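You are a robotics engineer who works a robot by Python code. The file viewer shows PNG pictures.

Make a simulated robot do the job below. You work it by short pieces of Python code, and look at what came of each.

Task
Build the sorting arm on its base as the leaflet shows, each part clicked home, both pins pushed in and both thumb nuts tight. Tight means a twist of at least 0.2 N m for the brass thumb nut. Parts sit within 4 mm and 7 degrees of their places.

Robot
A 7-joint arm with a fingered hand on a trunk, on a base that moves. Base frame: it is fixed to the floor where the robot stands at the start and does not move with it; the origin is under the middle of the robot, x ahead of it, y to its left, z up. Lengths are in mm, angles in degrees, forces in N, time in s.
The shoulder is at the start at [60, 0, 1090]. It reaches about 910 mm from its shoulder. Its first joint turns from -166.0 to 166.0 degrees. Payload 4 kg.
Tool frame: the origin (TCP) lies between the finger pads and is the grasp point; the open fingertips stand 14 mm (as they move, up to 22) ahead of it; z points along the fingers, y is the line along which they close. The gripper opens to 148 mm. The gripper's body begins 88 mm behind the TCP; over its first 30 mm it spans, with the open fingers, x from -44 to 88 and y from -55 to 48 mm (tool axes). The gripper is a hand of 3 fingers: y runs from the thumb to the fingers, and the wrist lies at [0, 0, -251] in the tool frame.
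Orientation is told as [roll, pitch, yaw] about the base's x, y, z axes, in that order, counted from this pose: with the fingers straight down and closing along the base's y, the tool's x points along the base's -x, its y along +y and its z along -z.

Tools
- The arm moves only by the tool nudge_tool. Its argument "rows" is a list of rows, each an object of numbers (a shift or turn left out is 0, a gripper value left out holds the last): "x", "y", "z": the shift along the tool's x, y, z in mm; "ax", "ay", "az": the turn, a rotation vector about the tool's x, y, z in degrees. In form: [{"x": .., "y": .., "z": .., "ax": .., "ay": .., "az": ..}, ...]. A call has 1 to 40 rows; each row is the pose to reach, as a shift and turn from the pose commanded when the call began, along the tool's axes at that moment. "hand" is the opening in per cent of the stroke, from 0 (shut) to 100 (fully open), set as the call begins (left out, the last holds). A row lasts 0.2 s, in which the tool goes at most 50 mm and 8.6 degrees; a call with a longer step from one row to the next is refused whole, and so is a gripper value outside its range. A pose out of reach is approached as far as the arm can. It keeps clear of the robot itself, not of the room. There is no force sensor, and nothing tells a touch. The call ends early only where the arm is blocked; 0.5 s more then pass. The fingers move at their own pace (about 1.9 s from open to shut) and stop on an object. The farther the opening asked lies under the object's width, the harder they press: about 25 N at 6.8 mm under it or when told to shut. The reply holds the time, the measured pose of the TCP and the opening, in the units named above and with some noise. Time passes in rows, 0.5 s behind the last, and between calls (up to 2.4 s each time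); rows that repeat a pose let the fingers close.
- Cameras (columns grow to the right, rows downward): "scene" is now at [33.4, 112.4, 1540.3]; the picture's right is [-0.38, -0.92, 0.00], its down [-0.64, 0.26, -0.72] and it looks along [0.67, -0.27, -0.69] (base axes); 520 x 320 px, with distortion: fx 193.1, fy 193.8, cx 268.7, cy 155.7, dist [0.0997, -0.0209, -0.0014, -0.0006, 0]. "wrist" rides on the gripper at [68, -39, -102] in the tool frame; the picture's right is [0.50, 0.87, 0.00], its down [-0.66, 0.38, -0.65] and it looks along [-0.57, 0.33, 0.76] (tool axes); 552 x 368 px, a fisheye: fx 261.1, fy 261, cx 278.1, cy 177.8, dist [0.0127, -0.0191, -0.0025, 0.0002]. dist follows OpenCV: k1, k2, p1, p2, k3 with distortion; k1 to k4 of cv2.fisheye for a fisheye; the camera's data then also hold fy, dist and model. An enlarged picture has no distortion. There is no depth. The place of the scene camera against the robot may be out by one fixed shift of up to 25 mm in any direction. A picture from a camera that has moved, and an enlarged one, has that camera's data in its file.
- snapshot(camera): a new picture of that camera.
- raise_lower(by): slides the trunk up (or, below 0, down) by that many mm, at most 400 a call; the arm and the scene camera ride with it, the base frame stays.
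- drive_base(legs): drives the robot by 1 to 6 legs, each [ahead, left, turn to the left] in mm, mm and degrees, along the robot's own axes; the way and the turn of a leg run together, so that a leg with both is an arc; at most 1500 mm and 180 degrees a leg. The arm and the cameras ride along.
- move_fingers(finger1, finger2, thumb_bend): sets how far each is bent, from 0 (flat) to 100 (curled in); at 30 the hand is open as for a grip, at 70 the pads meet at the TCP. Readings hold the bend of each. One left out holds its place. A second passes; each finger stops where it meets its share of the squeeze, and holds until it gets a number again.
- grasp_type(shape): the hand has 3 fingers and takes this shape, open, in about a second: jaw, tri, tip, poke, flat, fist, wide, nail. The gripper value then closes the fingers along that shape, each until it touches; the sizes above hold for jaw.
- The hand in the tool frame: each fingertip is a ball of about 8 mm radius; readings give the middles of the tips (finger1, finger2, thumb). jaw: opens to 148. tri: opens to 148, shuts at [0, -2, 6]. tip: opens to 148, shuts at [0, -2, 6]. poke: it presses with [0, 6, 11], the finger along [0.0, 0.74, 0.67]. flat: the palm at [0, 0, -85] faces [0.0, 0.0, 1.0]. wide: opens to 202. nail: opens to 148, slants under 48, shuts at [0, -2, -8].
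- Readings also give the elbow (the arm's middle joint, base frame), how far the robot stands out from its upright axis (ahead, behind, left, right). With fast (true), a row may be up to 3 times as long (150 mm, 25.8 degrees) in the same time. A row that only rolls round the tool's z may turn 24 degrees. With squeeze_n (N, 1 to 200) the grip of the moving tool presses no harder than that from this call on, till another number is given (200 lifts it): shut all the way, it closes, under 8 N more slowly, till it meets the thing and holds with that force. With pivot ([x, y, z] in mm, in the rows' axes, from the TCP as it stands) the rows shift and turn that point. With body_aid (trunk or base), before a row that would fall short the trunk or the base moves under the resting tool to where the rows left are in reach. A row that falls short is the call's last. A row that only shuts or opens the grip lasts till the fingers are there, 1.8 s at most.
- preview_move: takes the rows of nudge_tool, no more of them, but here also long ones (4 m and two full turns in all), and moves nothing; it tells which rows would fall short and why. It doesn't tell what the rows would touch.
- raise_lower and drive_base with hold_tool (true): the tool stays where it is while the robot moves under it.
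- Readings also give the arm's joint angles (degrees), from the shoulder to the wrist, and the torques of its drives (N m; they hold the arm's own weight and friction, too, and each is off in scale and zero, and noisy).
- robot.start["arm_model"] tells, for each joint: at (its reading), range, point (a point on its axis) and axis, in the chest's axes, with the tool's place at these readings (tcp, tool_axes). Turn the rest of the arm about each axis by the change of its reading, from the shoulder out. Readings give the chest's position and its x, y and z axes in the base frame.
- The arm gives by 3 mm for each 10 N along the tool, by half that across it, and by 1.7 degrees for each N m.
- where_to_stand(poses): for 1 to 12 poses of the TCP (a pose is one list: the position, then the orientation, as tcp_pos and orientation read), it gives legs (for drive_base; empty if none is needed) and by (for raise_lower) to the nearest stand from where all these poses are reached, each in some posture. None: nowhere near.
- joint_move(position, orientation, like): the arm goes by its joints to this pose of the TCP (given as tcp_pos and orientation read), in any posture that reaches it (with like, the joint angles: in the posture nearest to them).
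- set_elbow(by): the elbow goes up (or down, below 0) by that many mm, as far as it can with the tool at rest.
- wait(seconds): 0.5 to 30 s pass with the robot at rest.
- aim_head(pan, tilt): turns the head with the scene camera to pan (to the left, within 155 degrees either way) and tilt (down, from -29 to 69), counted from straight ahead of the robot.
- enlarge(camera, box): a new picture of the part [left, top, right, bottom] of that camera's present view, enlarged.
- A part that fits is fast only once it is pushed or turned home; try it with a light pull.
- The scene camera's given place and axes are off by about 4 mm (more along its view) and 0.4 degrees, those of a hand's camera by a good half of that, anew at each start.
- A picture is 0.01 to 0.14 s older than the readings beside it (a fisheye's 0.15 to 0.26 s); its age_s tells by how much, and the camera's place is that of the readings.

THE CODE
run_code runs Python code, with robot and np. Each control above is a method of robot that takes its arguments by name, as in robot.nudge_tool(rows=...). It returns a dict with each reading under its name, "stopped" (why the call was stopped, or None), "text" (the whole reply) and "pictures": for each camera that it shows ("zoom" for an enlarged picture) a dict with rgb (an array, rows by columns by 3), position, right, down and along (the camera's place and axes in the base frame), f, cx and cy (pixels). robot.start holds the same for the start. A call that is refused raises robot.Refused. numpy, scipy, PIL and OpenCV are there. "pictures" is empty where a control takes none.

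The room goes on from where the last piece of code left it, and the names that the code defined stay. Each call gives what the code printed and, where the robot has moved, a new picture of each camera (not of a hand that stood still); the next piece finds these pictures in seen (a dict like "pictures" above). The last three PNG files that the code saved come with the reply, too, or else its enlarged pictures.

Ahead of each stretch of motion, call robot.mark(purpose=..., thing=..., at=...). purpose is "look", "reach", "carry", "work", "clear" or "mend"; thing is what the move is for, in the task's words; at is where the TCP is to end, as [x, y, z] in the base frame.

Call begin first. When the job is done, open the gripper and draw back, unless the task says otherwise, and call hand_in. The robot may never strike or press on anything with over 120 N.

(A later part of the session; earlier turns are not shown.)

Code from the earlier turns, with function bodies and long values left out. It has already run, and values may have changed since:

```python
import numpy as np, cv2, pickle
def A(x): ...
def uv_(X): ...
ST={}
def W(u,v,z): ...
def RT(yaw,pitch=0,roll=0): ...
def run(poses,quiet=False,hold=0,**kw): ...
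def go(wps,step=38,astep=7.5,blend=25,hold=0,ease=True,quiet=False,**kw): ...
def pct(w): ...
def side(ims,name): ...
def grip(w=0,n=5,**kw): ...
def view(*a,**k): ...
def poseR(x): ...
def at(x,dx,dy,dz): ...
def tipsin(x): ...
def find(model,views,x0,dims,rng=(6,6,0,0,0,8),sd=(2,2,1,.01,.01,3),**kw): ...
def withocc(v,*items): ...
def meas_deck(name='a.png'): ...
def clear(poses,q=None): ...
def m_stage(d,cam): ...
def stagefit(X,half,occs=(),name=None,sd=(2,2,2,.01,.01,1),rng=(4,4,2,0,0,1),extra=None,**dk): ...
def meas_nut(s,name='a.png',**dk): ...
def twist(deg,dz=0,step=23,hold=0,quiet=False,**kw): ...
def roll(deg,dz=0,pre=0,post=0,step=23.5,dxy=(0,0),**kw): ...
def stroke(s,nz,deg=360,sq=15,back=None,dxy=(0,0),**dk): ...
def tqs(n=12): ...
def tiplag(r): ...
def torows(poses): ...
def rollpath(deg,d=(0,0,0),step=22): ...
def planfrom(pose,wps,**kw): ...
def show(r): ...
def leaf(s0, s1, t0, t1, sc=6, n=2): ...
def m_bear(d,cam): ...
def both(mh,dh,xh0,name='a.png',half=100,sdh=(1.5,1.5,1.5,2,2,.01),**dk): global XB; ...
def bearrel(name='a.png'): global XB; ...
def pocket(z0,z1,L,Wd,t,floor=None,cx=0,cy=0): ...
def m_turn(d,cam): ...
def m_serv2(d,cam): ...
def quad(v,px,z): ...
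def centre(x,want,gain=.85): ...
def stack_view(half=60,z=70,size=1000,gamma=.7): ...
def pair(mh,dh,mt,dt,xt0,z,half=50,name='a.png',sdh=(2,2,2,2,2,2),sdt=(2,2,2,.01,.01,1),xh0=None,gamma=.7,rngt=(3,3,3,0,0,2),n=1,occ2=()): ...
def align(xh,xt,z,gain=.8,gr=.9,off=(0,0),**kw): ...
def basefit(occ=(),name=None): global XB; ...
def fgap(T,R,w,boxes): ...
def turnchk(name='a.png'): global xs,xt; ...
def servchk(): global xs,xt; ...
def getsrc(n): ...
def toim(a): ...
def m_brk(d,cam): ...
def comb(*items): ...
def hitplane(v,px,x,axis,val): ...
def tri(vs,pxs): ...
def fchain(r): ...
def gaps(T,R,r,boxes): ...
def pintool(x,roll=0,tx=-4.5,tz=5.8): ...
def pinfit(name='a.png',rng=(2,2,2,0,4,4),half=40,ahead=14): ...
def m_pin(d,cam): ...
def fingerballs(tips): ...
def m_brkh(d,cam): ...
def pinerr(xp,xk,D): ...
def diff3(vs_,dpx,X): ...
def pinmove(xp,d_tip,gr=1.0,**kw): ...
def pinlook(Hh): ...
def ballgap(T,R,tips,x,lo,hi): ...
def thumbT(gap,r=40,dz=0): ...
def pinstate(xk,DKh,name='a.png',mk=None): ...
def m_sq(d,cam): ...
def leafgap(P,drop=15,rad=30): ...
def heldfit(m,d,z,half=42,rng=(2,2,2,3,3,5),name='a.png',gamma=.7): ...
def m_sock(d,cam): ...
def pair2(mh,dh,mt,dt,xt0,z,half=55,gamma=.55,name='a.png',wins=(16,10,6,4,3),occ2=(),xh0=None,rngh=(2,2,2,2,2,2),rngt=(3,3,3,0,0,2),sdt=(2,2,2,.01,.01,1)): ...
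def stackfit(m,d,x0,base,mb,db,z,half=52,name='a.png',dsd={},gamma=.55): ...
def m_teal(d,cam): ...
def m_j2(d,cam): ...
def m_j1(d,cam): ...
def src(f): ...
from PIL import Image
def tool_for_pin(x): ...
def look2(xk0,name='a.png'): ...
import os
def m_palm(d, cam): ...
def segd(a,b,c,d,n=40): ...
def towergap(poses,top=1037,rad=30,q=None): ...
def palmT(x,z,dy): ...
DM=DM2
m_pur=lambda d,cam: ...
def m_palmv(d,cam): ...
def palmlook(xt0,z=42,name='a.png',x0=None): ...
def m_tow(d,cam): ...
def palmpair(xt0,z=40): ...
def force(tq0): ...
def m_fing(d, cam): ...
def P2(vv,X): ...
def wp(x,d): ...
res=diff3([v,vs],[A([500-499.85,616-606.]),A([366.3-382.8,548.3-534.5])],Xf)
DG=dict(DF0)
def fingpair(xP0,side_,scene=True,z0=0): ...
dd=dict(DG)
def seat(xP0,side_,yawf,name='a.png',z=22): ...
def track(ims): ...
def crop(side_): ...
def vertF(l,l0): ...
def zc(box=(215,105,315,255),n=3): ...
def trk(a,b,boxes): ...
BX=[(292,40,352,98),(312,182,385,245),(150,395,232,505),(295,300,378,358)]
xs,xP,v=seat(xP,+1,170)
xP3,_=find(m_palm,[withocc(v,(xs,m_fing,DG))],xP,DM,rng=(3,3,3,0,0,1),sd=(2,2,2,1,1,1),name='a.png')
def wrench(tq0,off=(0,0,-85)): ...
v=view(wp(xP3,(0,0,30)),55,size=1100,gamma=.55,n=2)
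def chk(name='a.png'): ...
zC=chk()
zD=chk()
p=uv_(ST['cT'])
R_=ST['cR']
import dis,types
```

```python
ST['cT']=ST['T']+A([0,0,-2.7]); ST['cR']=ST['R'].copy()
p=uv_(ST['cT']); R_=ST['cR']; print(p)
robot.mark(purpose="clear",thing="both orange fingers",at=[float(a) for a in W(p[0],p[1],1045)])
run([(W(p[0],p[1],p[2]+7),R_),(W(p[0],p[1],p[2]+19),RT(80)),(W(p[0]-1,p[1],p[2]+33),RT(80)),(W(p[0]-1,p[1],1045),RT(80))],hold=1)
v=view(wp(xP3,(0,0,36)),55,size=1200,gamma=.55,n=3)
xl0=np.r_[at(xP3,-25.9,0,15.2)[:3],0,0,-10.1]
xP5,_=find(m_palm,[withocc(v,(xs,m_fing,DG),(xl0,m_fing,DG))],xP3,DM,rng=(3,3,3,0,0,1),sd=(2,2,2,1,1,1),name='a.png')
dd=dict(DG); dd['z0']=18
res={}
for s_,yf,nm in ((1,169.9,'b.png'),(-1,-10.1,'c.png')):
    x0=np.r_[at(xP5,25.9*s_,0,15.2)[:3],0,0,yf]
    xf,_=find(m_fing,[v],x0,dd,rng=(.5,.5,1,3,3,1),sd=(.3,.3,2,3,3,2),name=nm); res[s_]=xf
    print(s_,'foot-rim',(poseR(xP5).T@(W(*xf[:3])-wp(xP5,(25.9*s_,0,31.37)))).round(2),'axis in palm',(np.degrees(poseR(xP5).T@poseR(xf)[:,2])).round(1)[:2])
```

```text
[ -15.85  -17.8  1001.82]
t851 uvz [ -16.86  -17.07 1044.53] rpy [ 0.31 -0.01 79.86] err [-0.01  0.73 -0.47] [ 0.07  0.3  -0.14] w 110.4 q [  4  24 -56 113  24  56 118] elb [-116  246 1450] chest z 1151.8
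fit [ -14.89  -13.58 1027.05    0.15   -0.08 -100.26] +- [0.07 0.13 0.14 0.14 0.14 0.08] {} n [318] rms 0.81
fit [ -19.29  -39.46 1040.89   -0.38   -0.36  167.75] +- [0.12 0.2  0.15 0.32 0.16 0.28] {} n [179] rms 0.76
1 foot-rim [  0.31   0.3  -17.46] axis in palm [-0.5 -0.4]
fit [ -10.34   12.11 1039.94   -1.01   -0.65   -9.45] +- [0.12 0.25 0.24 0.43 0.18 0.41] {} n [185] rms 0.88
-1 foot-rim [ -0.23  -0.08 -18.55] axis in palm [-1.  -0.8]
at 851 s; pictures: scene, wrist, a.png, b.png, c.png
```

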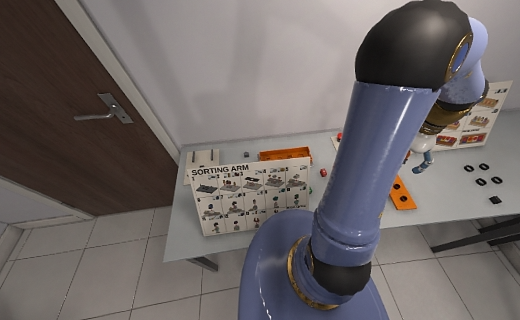

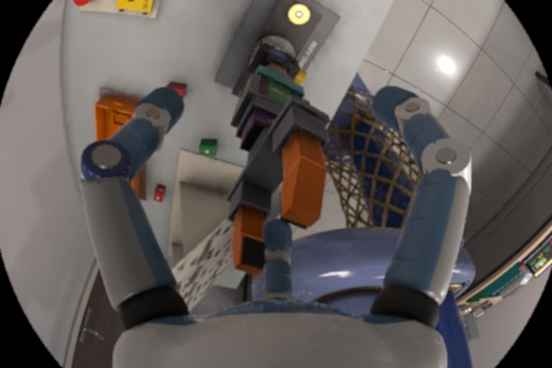

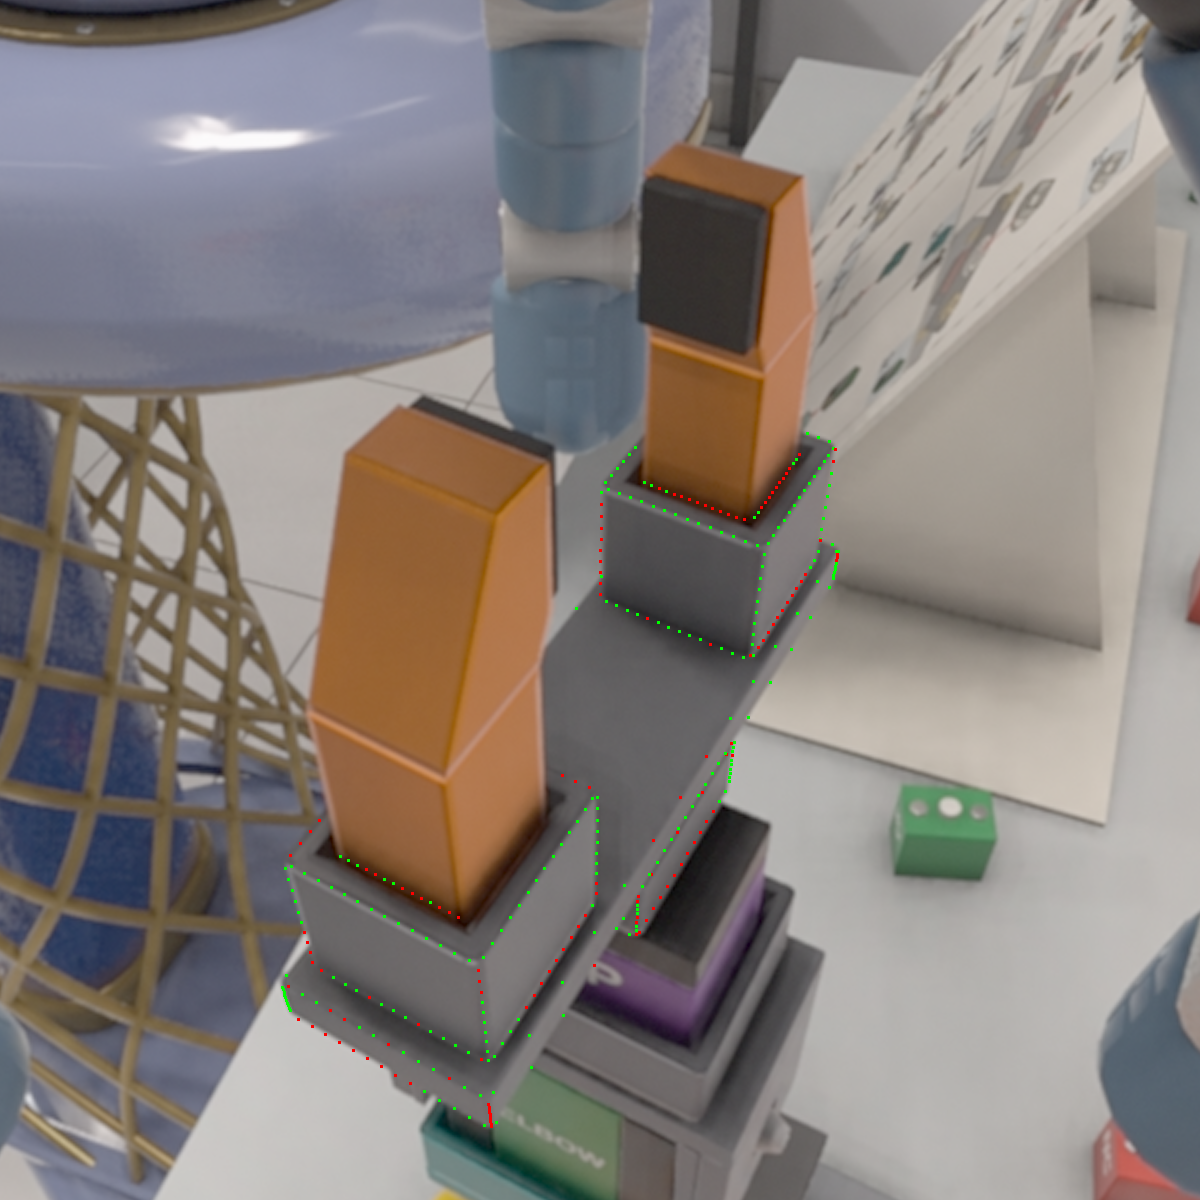

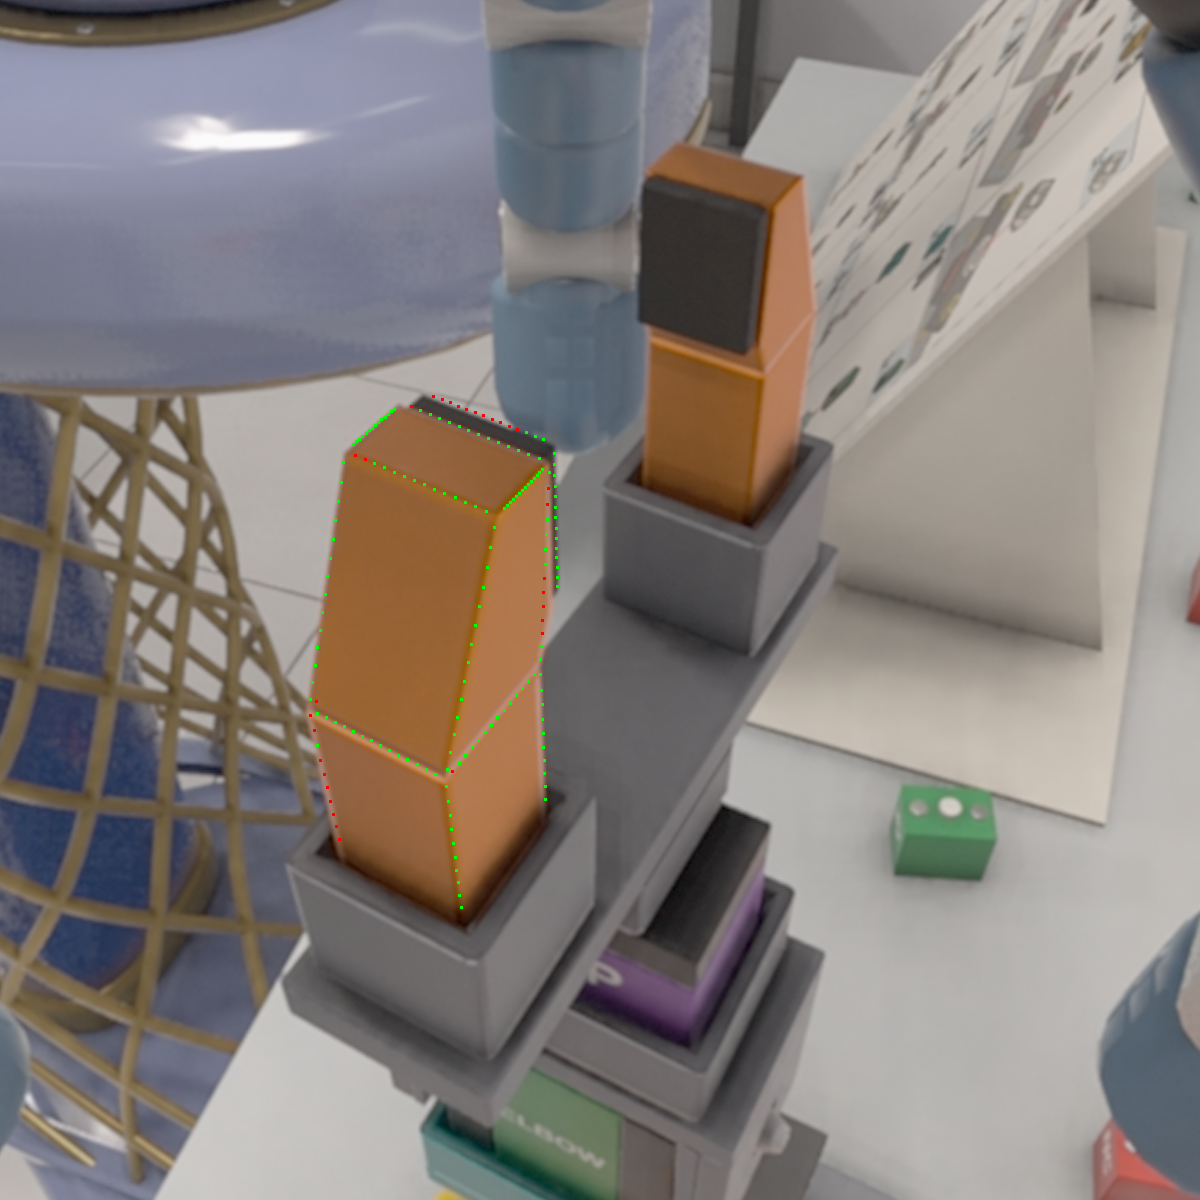

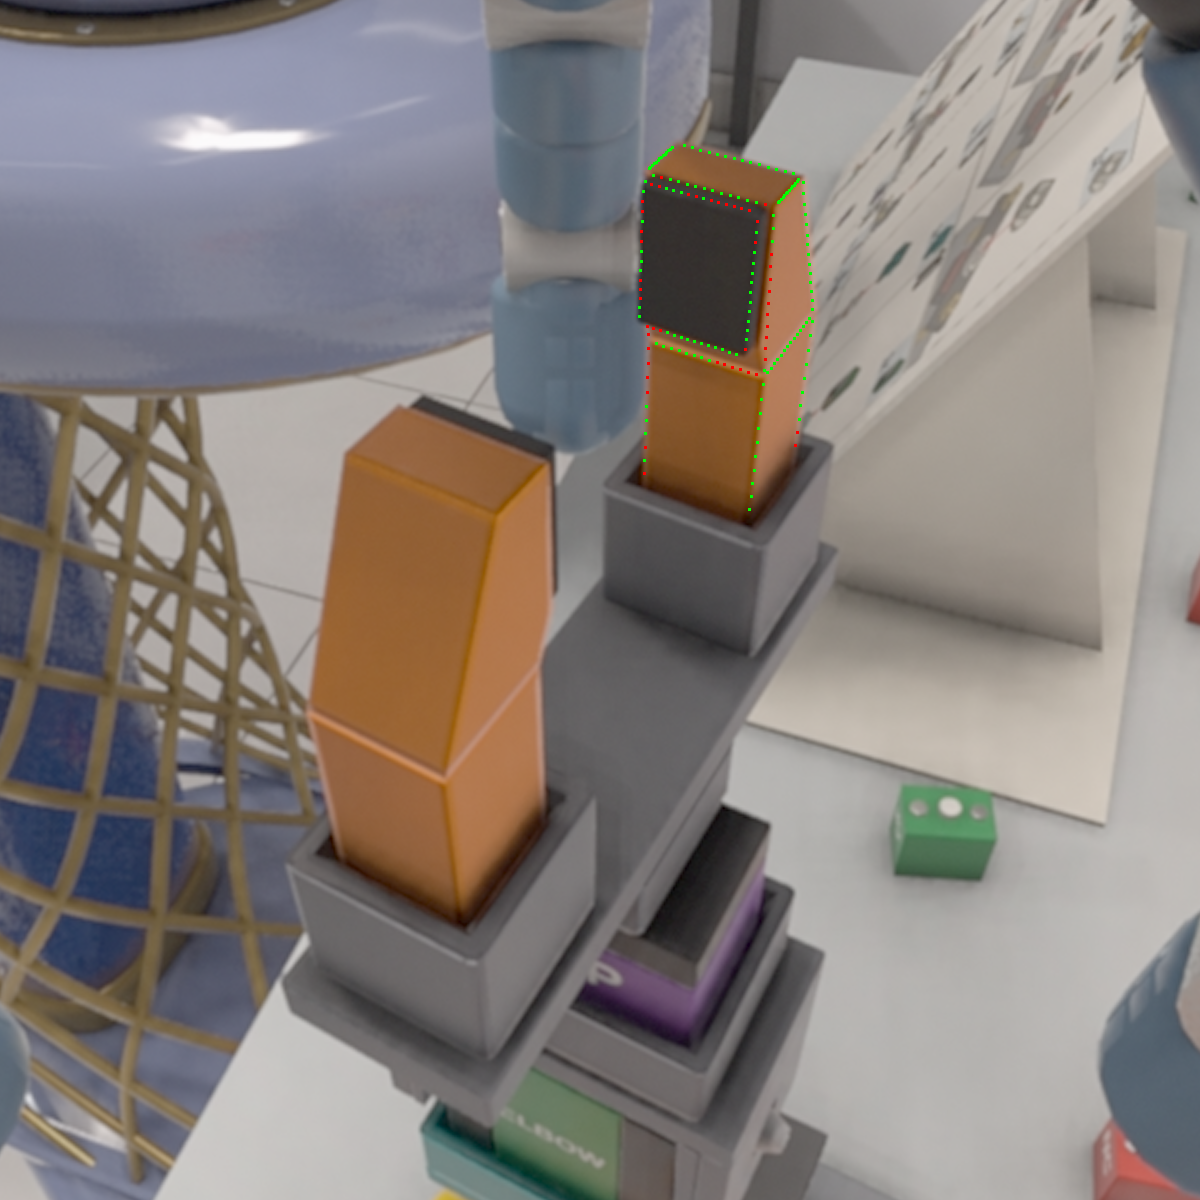

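```python
xr=res[1]
g=A([xr[0]+1.6,xr[1]+0.8,xr[2]+33.0])
robot.mark(purpose="reach",thing="second orange finger, light pull",at=[float(a) for a in W(*g)])
go([(W(g[0],g[1],g[2]),RT(84))],step=14,hand=50,quiet=True)
run([(W(g[0],g[1],g[2]),RT(84))],hand=pct(27))
xs,xP,v=seat(xP5,+1,168)
print('tcp in finger',(poseR(xs).T@(ST['T']-W(*xs[:3]))).round(2))
```

```text
t854 uvz [ -17.74  -36.66 1070.82] rpy [ 0.34 -0.07 83.97] err [-0.05  2.   -3.06] [ 0.11  0.33 -0.03] w 26.0 q [  7  24 -56 108  22  61 114] elb [-120  240 1450] chest z 1151.8
fit [ -15.06  -12.71 1024.51   -0.12   -0.19 -100.34] +- [0.1  0.22 0.22 0.22 0.2  0.1 ] {} n [235] rms 0.8
fit [ -19.51  -38.18 1040.75   -0.02    1.02  168.45] +- [0.12 0.17 0.27 0.38 0.18 0.36] {} n [166] rms 0.68
foot-rim [ -0.03   0.25 -15.16] tips [[6.8, 15.1, 24.4], [9.8, -18.9, 25.4], [-20.9, -2.7, 23.6]]
tcp in finger [-0.91 -1.73 30.1 ]
at 854 s; pictures: scene, wrist, a.png
```

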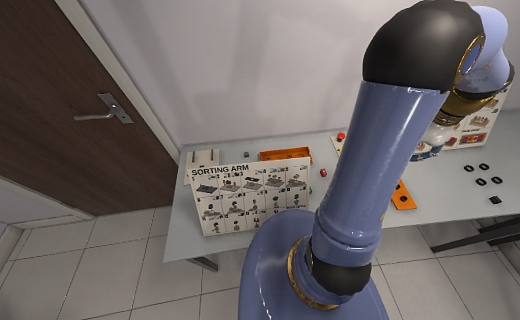

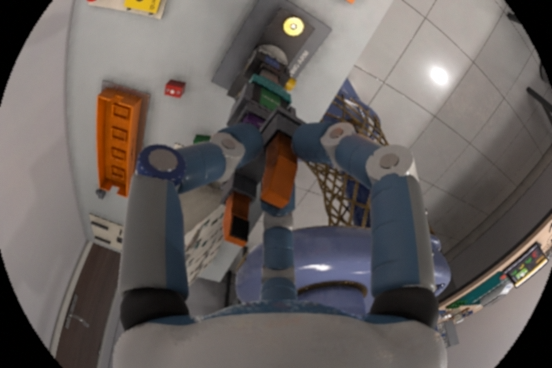

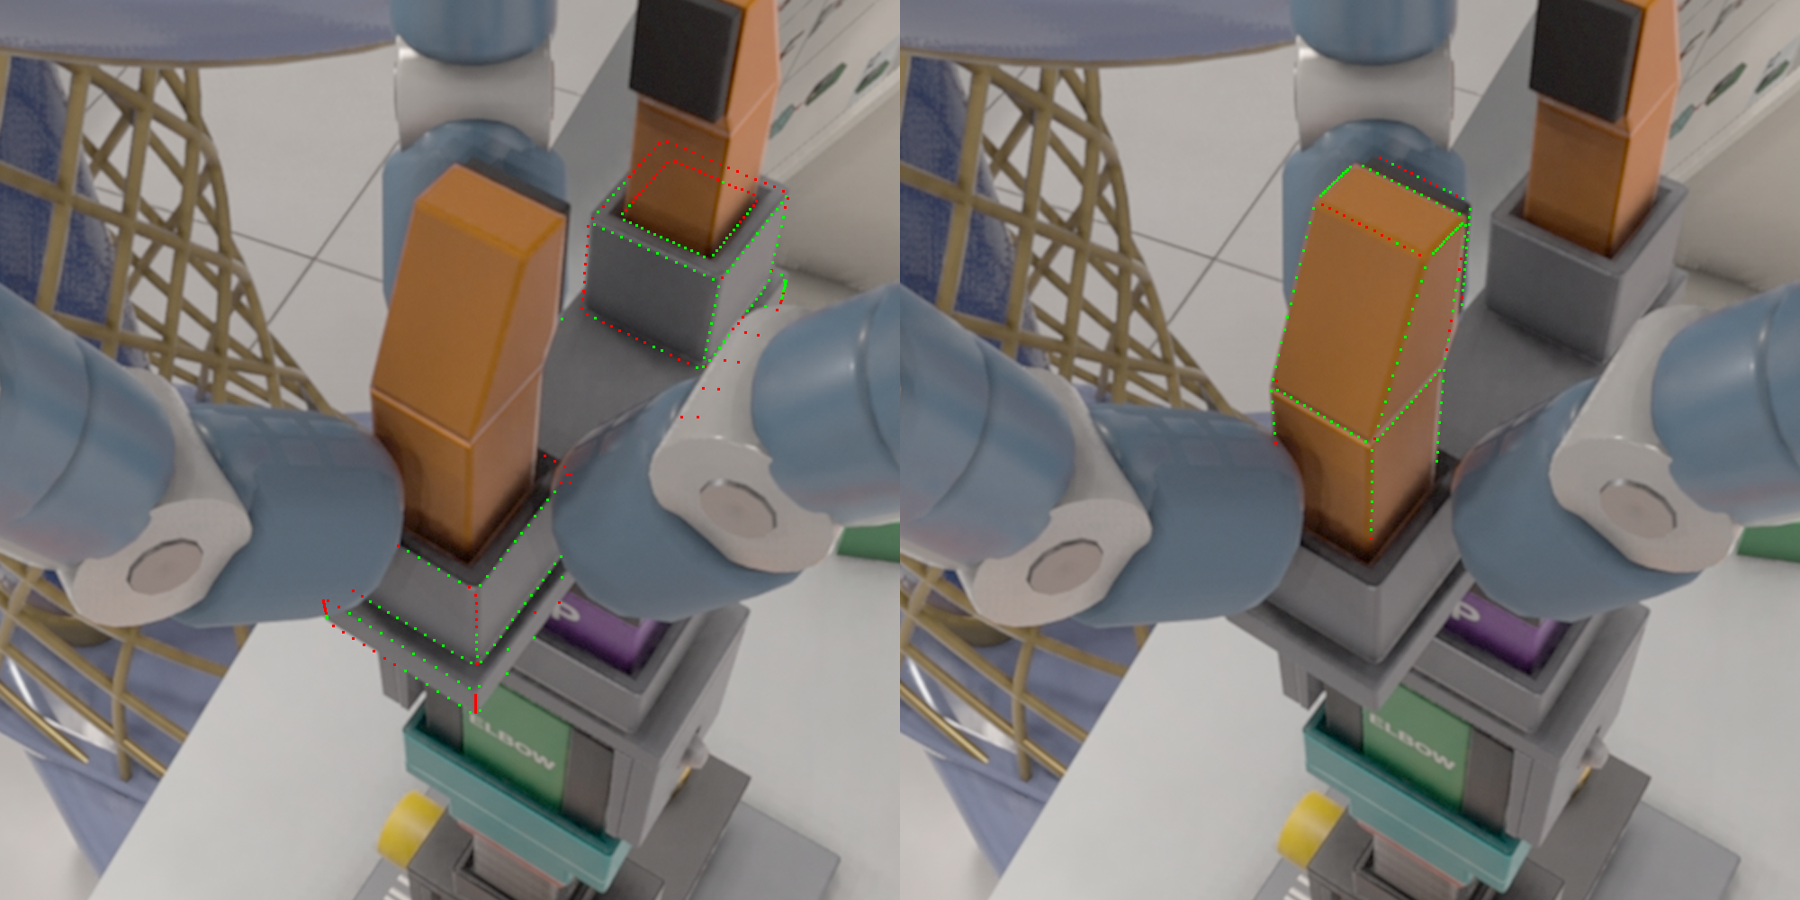

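```python
p=uv_(ST['cT'])+A([0,-1.0,2.6]); R_=ST['cR']
run([(W(*p),R_)],quiet=True)
grip(3.5,4,squeeze_n=14)
tq0=ST['r']['joint torques']; z0_=zc()
robot.mark(purpose="work",thing="second orange finger, light pull",at=[float(a) for a in W(p[0],p[1],p[2]+2.4)])
zs=[]
for dz in (1.2,2.4):
    run([(W(p[0],p[1],p[2]+dz),R_)],quiet=True); force(tq0)
    zs.append(zc()); print(dz,'socket,knee,leftpad,top',trk(z0_,zs[-1],BX))
side([Image.fromarray((255*(a/255)**.55).astype(np.uint8)) for a in (z0_,zs[0],zs[1])],'a.png')
```

```text
t857 uvz [ -17.58  -37.66 1074.82] rpy [ 0.3  -0.01 83.97] err [ 0.11  2.   -1.66] [ 0.05  0.3  -0.03] w 10.3 q [  7  24 -56 107  22  62 114] elb [-120  240 1450] chest z 1151.8
   tips [[10.8, 5.0, 4.4], [-10.8, 2.7, 4.1], [0.2, -6.1, 4.1]] [68.0, 69.0, 69.0]
force by hand (u,v,z) [-0.7  0.4  1.2]
1.2 socket,knee,leftpad,top [[0.7, -3.3], [3.3, -0.9], [2.7, -6.9], [5.3, -1.6]]
force by hand (u,v,z) [-0.1 -0.2  1.2]
2.4 socket,knee,leftpad,top [[0.9, -4.1], [2.8, -1.6], [3.0, -8.1], [6.0, -1.1]]
at 859 s; pictures: scene, wrist, a.png
```

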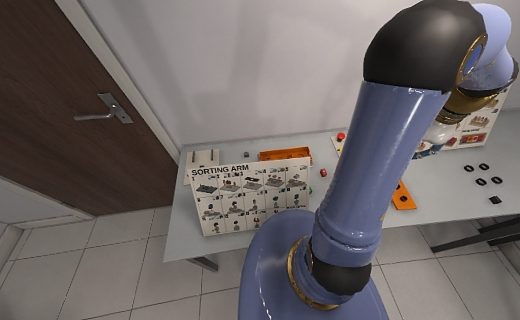

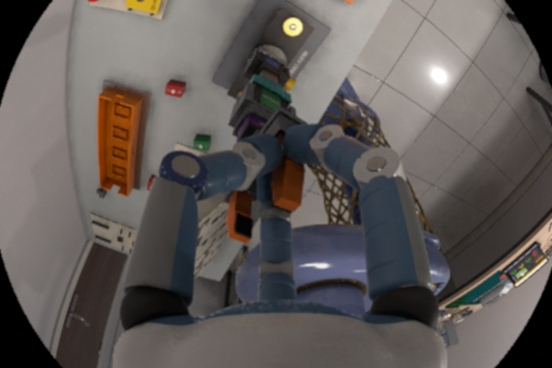

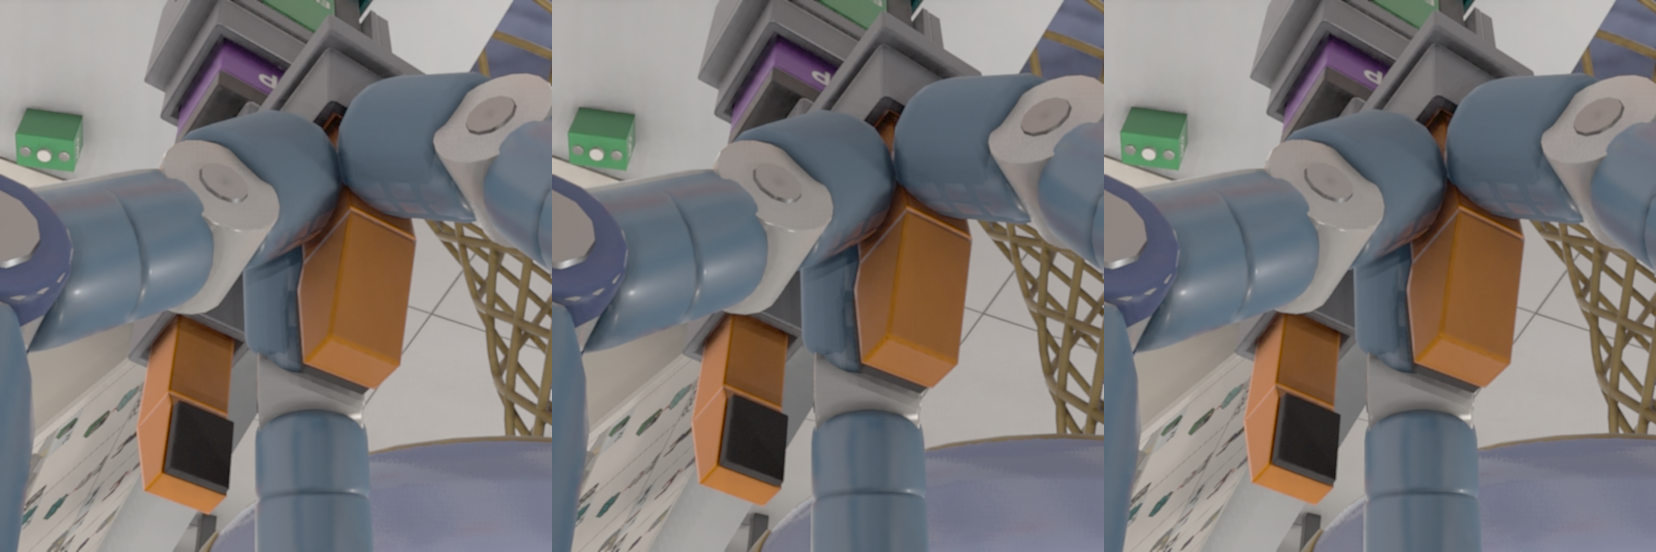

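```python
v=view(wp(xP,(25.9,0,37)),46,size=1000,gamma=.55,n=3)
x0=np.r_[at(xP,25.9,0,16)[:3],0,0,170]; dd=dict(DG); dd['z0']=18
xq,_=find(m_fing,[v],x0,dd,rng=(3,3,2,5,5,6),sd=(2,2,2,4,4,5),name='b.png')
xPq,_=find(m_palm,[withocc(v,(xq,m_fing,DG))],xP,DM,rng=(4,4,3,0,0,1),sd=(3,3,2,1,1,1),name='c.png')
print('foot-rim',(poseR(xPq).T@(W(*xq[:3])-wp(xPq,(25.9,0,31.37)))).round(2),'axis in palm',(np.degrees(poseR(xPq).T@poseR(xq)[:,2])).round(1)[:2],tipsin(xq).round(1).tolist())
side([Image.open('b.png').resize((900,900)),Image.open('c.png').resize((900,900))],'a.png'); os.remove('b.png'); os.remove('c.png')
```

```text
fit [ -22.94  -38.62 1044.1    -2.07   -3.01  172.01] +- [0.31 0.43 0.26 0.6  0.41 0.59] {} n [146] rms 0.74
fit [ -16.52  -12.93 1026.19   -0.6    -1.12 -100.11] +- [0.17 0.3  0.29 0.35 0.36 0.3 ] {} n [117] rms 0.78
foot-rim [  0.64  -1.43 -13.61] axis in palm [-1.1 -2.1] [[-2.4, 10.7, 27.6], [-2.7, -11.1, 28.7], [-13.1, -0.3, 27.6]]
at 859 s; pictures: a.png
```

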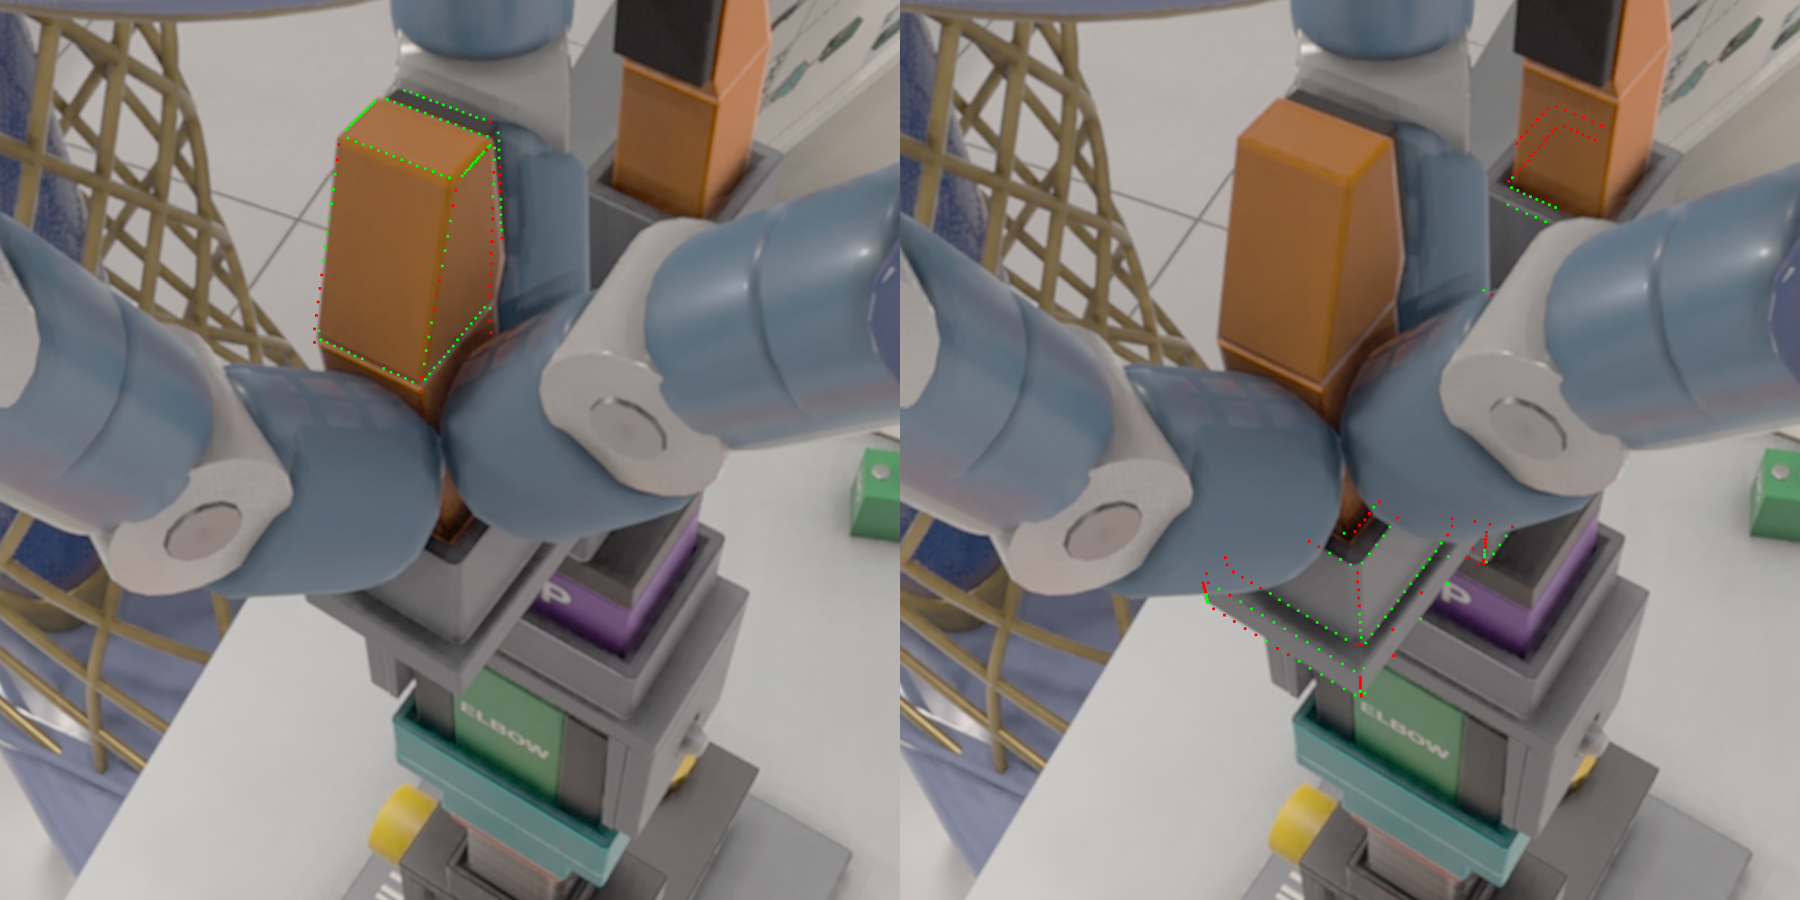

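```python
R_=ST['cR']
robot.mark(purpose="mend",thing="second orange finger, grip anew",at=[float(a) for a in W(p[0]-2,p[1]+0.3,p[2])])
run([(W(p[0],p[1],p[2]),R_)],quiet=True)
run([(W(p[0],p[1],p[2]),R_),(W(p[0]-1,p[1]+.15,p[2]),R_),(W(p[0]-2,p[1]+0.3,p[2]),R_)],hand=pct(27))
xs,xP,v=seat(xP5,+1,170)
print('tcp in finger',(poseR(xs).T@(ST['T']-W(*xs[:3]))).round(2))
```

```text
t861 uvz [ -17.24  -37.89 1075.85] rpy [ 0.21 -0.   83.99] err [ 2.45  1.47 -0.63] [ 0.03  0.21 -0.01] w 27.3 q [  7  23 -56 107  22  62 114] elb [-122  242 1453] chest z 1151.8
fit [ -13.89  -13.13 1025.64   -0.13   -0.07 -100.26] +- [0.09 0.19 0.21 0.18 0.18 0.09] {} n [271] rms 0.77
fit [ -18.12  -38.94 1041.66    0.63    0.28  170.75] +- [0.11 0.17 0.29 0.38 0.18 0.33] {} n [175] rms 0.66
foot-rim [  0.28   0.46 -15.4 ] tips [[9.3, 17.8, 28.8], [11.8, -20.0, 28.8], [-21.4, -2.4, 28.2]]
tcp in finger [-0.48 -1.52 34.18]
at 861 s; pictures: scene, wrist, a.png
```

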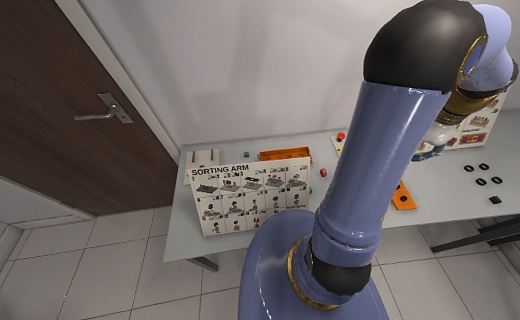

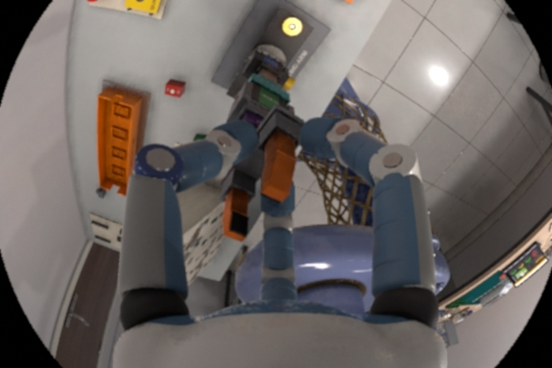

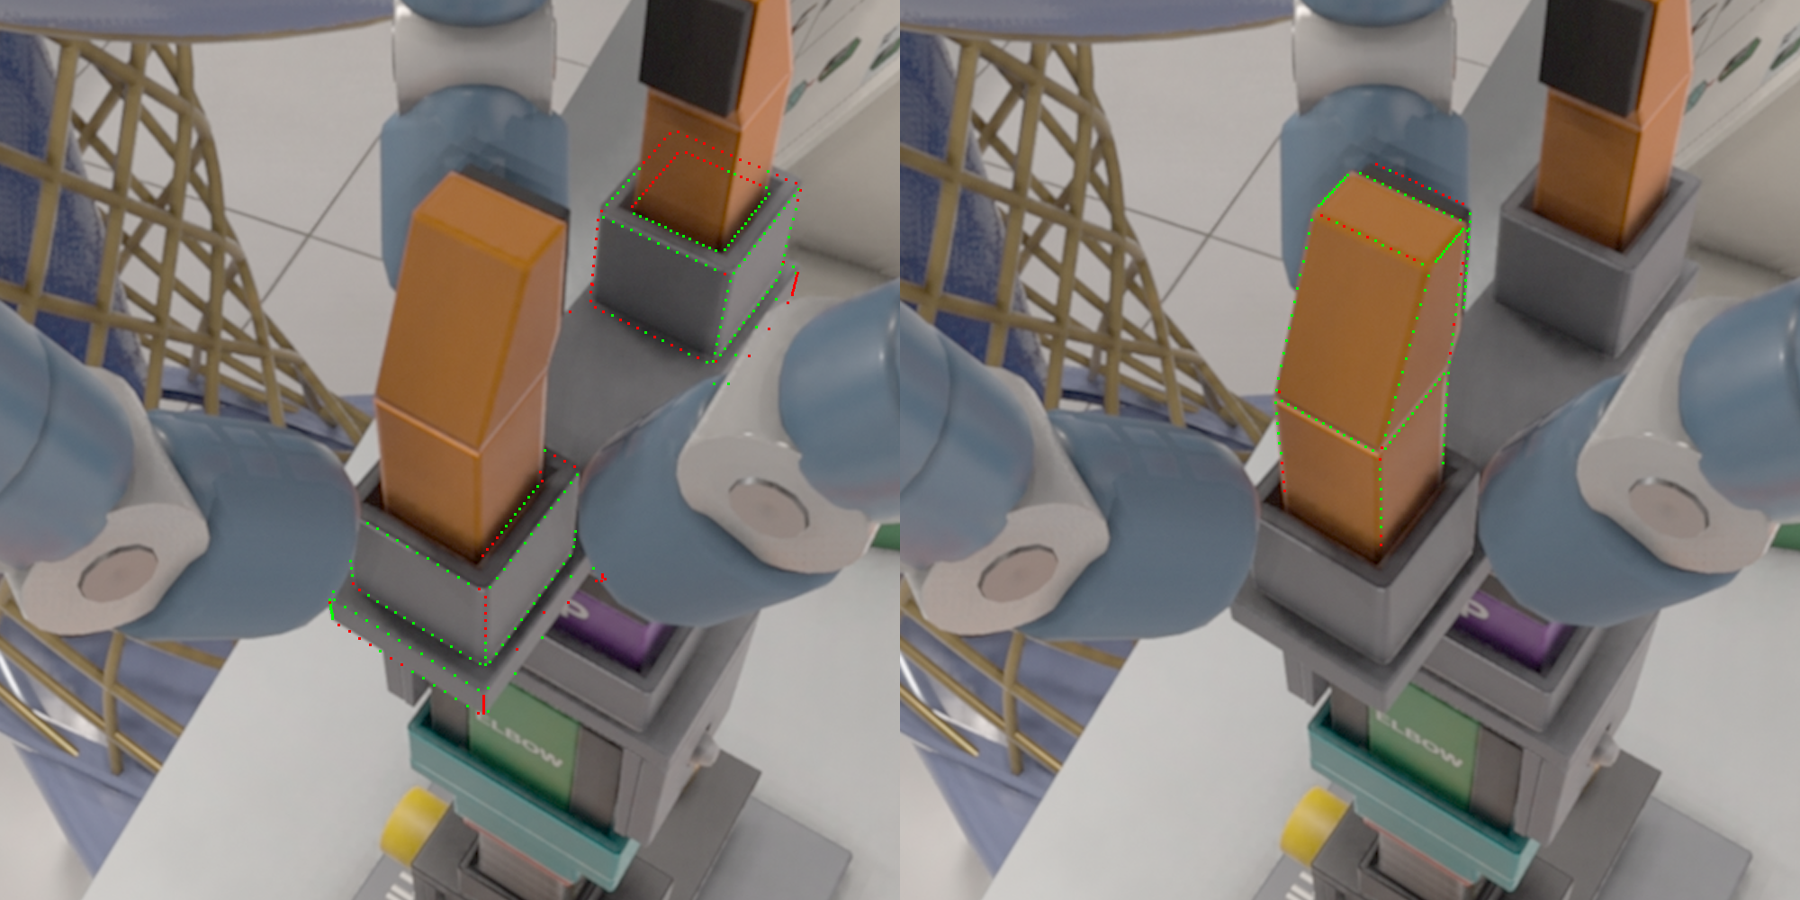

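```python
p=uv_(ST['cT'])+A([-2.0,-0.4,-0.6])
run([(W(*p),RT(88)),(W(*p),RT(92.5))],quiet=True)
xs,xP,v=seat(xP5,+1,170)
print('tcp in finger',(poseR(xs).T@(ST['T']-W(*xs[:3]))).round(2))
```

```text
fit [ -14.88  -13.25 1024.96   -0.07   -0.05  -98.09] +- [0.12 0.17 0.2  0.17 0.22 0.12] {} n [235] rms 0.81
fit [ -18.21  -38.51 1040.93    1.6     0.53  172.88] +- [0.13 0.16 0.31 0.39 0.23 0.38] {} n [175] rms 0.73
foot-rim [ -0.4    0.27 -15.43] tips [[10.6, 19.8, 27.9], [17.3, -17.5, 27.3], [-17.6, -3.8, 27.1]]
tcp in finger [ 3.06 -0.57 33.04]
at 862 s; pictures: scene, wrist, a.png
```

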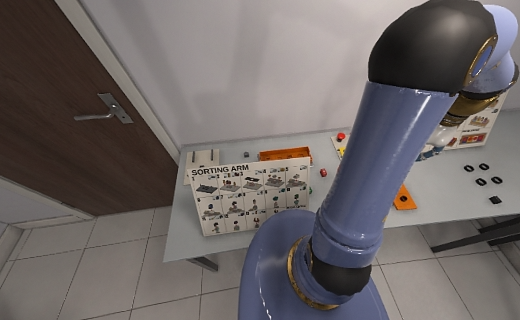

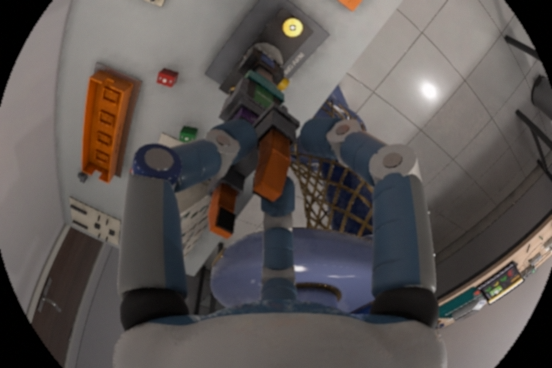

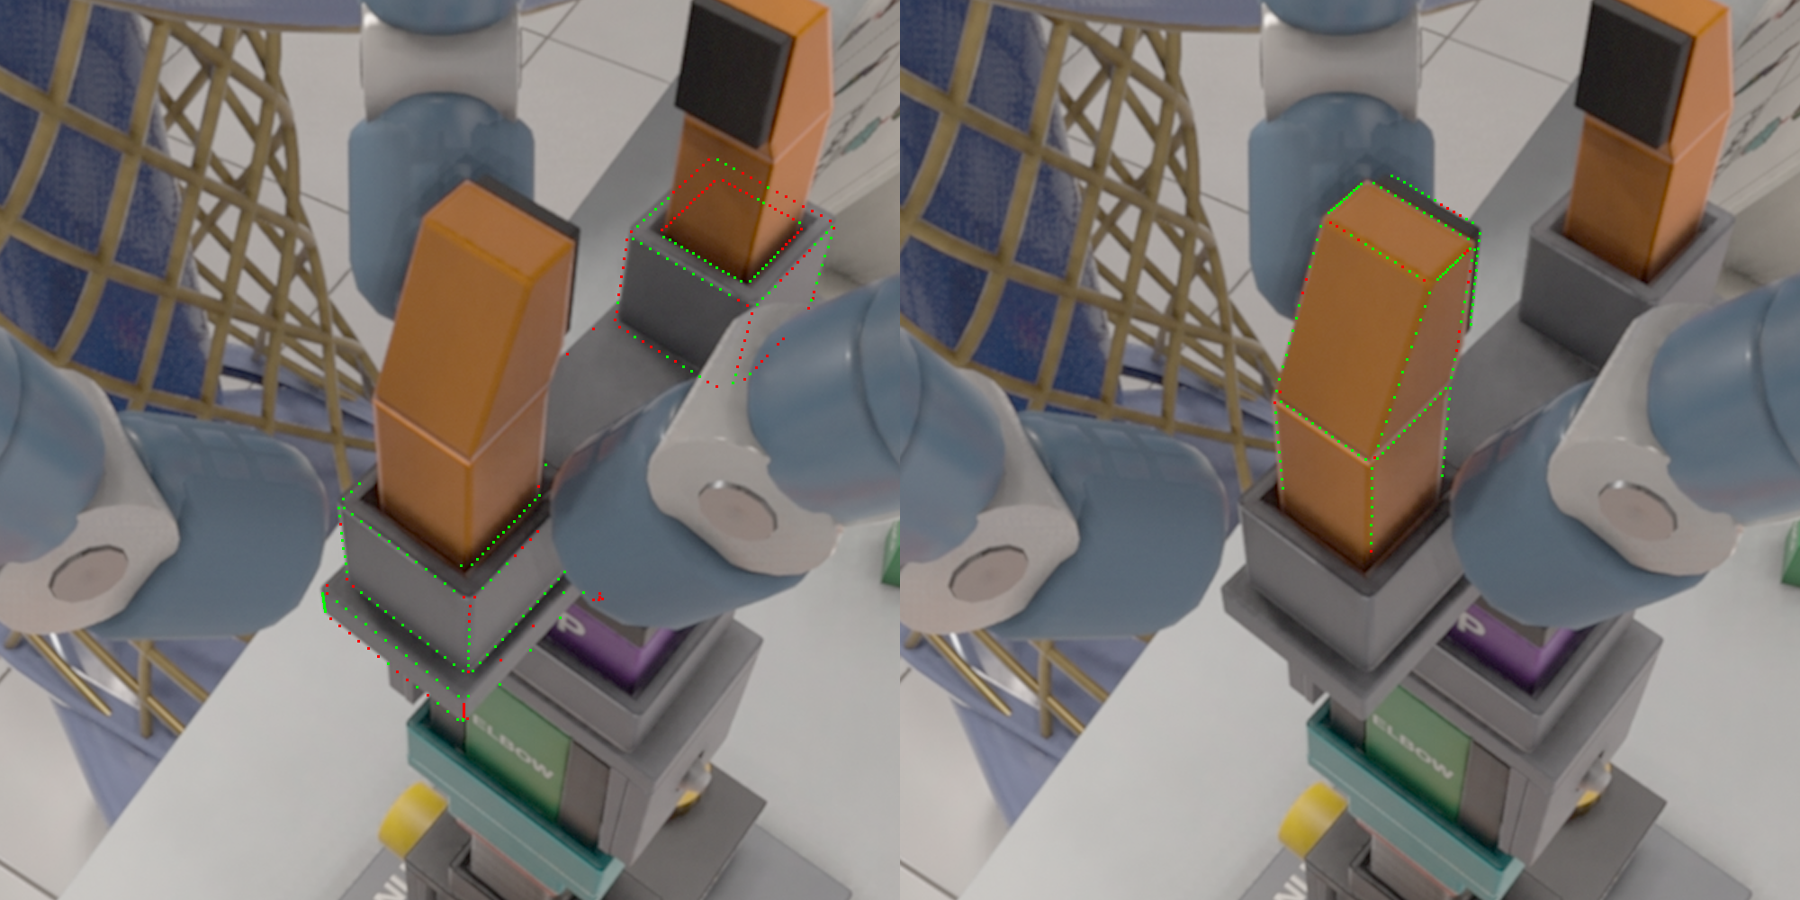

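```python
xs,xP,v=seat(xP5,+1,170)
print('tcp in finger',(poseR(xs).T@(ST['T']-W(*xs[:3]))).round(2)); print(uv_(ST['T']),uv_(ST['cT']),ST['r']['orientation'])
```

```text
fit [ -14.66  -13.32 1024.95   -0.12    0.08  -98.64] +- [0.13 0.18 0.2  0.18 0.22 0.12] {} n [214] rms 0.81
fit [ -18.03  -39.35 1041.46    1.2     0.33  170.12] +- [0.13 0.16 0.3  0.38 0.23 0.49] {} n [174] rms 0.81
foot-rim [  0.39   0.55 -14.92] tips [[9.8, 19.7, 27.3], [18.3, -17.2, 26.9], [-17.2, -5.2, 26.5]]
tcp in finger [ 3.24 -1.01 32.51]
[ -20.87  -38.48 1074.01] [ -21.69  -39.76 1075.89] [0.3, -0.1, 87.1]
at 862 s; pictures: a.png
```

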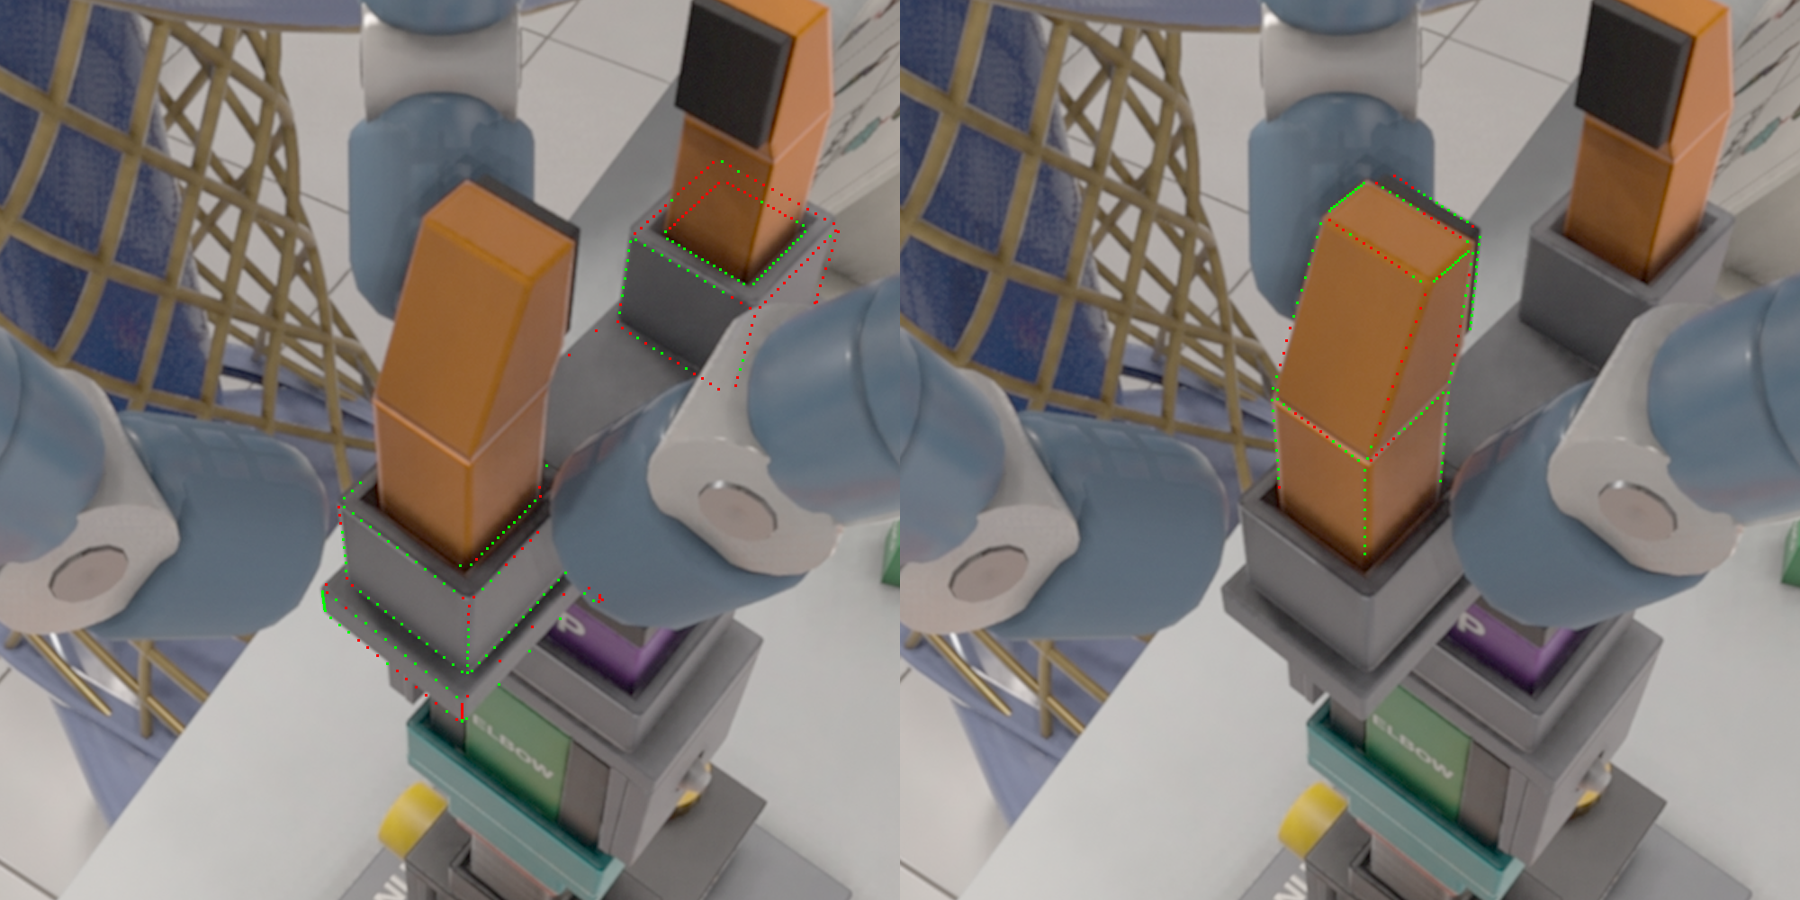

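```python
p=uv_(ST['cT'])+A([1.6,-0.25,0]); R_=ST['cR']
run([(W(*p),R_)],quiet=True)
grip(3.5,4,squeeze_n=14)
def gripchk(side_=1,yf=170):
    v=view(wp(xP5,(25.9*side_,0,37)),46,size=1000,gamma=.55,n=3)
    x0=np.r_[at(xP5,25.9*side_,0,15)[:3],0,0,yf]; dd=dict(DG); dd['z0']=18
    xq,_=find(m_fing,[v],x0,dd,rng=(3,3,2,4,4,5),sd=(2,2,2,4,4,5),name='b.png')
    xPq,_=find(m_palm,[withocc(v,(xq,m_fing,DG))],xP5,DM,rng=(4,4,3,0,0,1),sd=(3,3,2,1,1,1),name='c.png')
    print('foot-rim',(poseR(xPq).T@(W(*xq[:3])-wp(xPq,(25.9*side_,0,31.37)))).round(2),'axis in palm',(np.degrees(poseR(xPq).T@poseR(xq)[:,2])).round(1)[:2],tipsin(xq).round(1).tolist())
    side([Image.open('b.png').resize((900,900)),Image.open('c.png').resize((900,900))],'a.png'); os.remove('b.png'); os.remove('c.png')
    return xq,xPq
xq,xPq=gripchk()
```

```text
t864 uvz [ -20.29  -39.36 1073.99] rpy [ 0.26 -0.01 92.55] err [-0.2   0.65 -1.9 ] [-0.    0.26  0.05] w 11.3 q [  8  22 -54 107  21  61 106] elb [-124  237 1455] chest z 1151.8
   tips [[9.9, 5.9, 4.2], [-11.0, 5.5, 5.8], [0.4, -12.5, 5.0]] [68.0, 68.0, 67.0]
fit [ -17.69  -41.11 1041.71   -2.59   -2.9   169.76] +- [0.29 0.39 0.26 0.58 0.38 0.57] {} n [157] rms 0.81
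fit [ -14.19  -14.5  1025.22   -0.47   -0.27 -100.63] +- [0.15 0.22 0.27 0.26 0.31 0.14] {} n [128] rms 0.69
foot-rim [  1.02   1.57 -15.08] axis in palm [-1.6 -3. ] [[4.8, 10.7, 28.1], [9.1, -9.8, 27.4], [-10.9, -2.7, 26.7]]
at 864 s; pictures: scene, wrist, a.png
```

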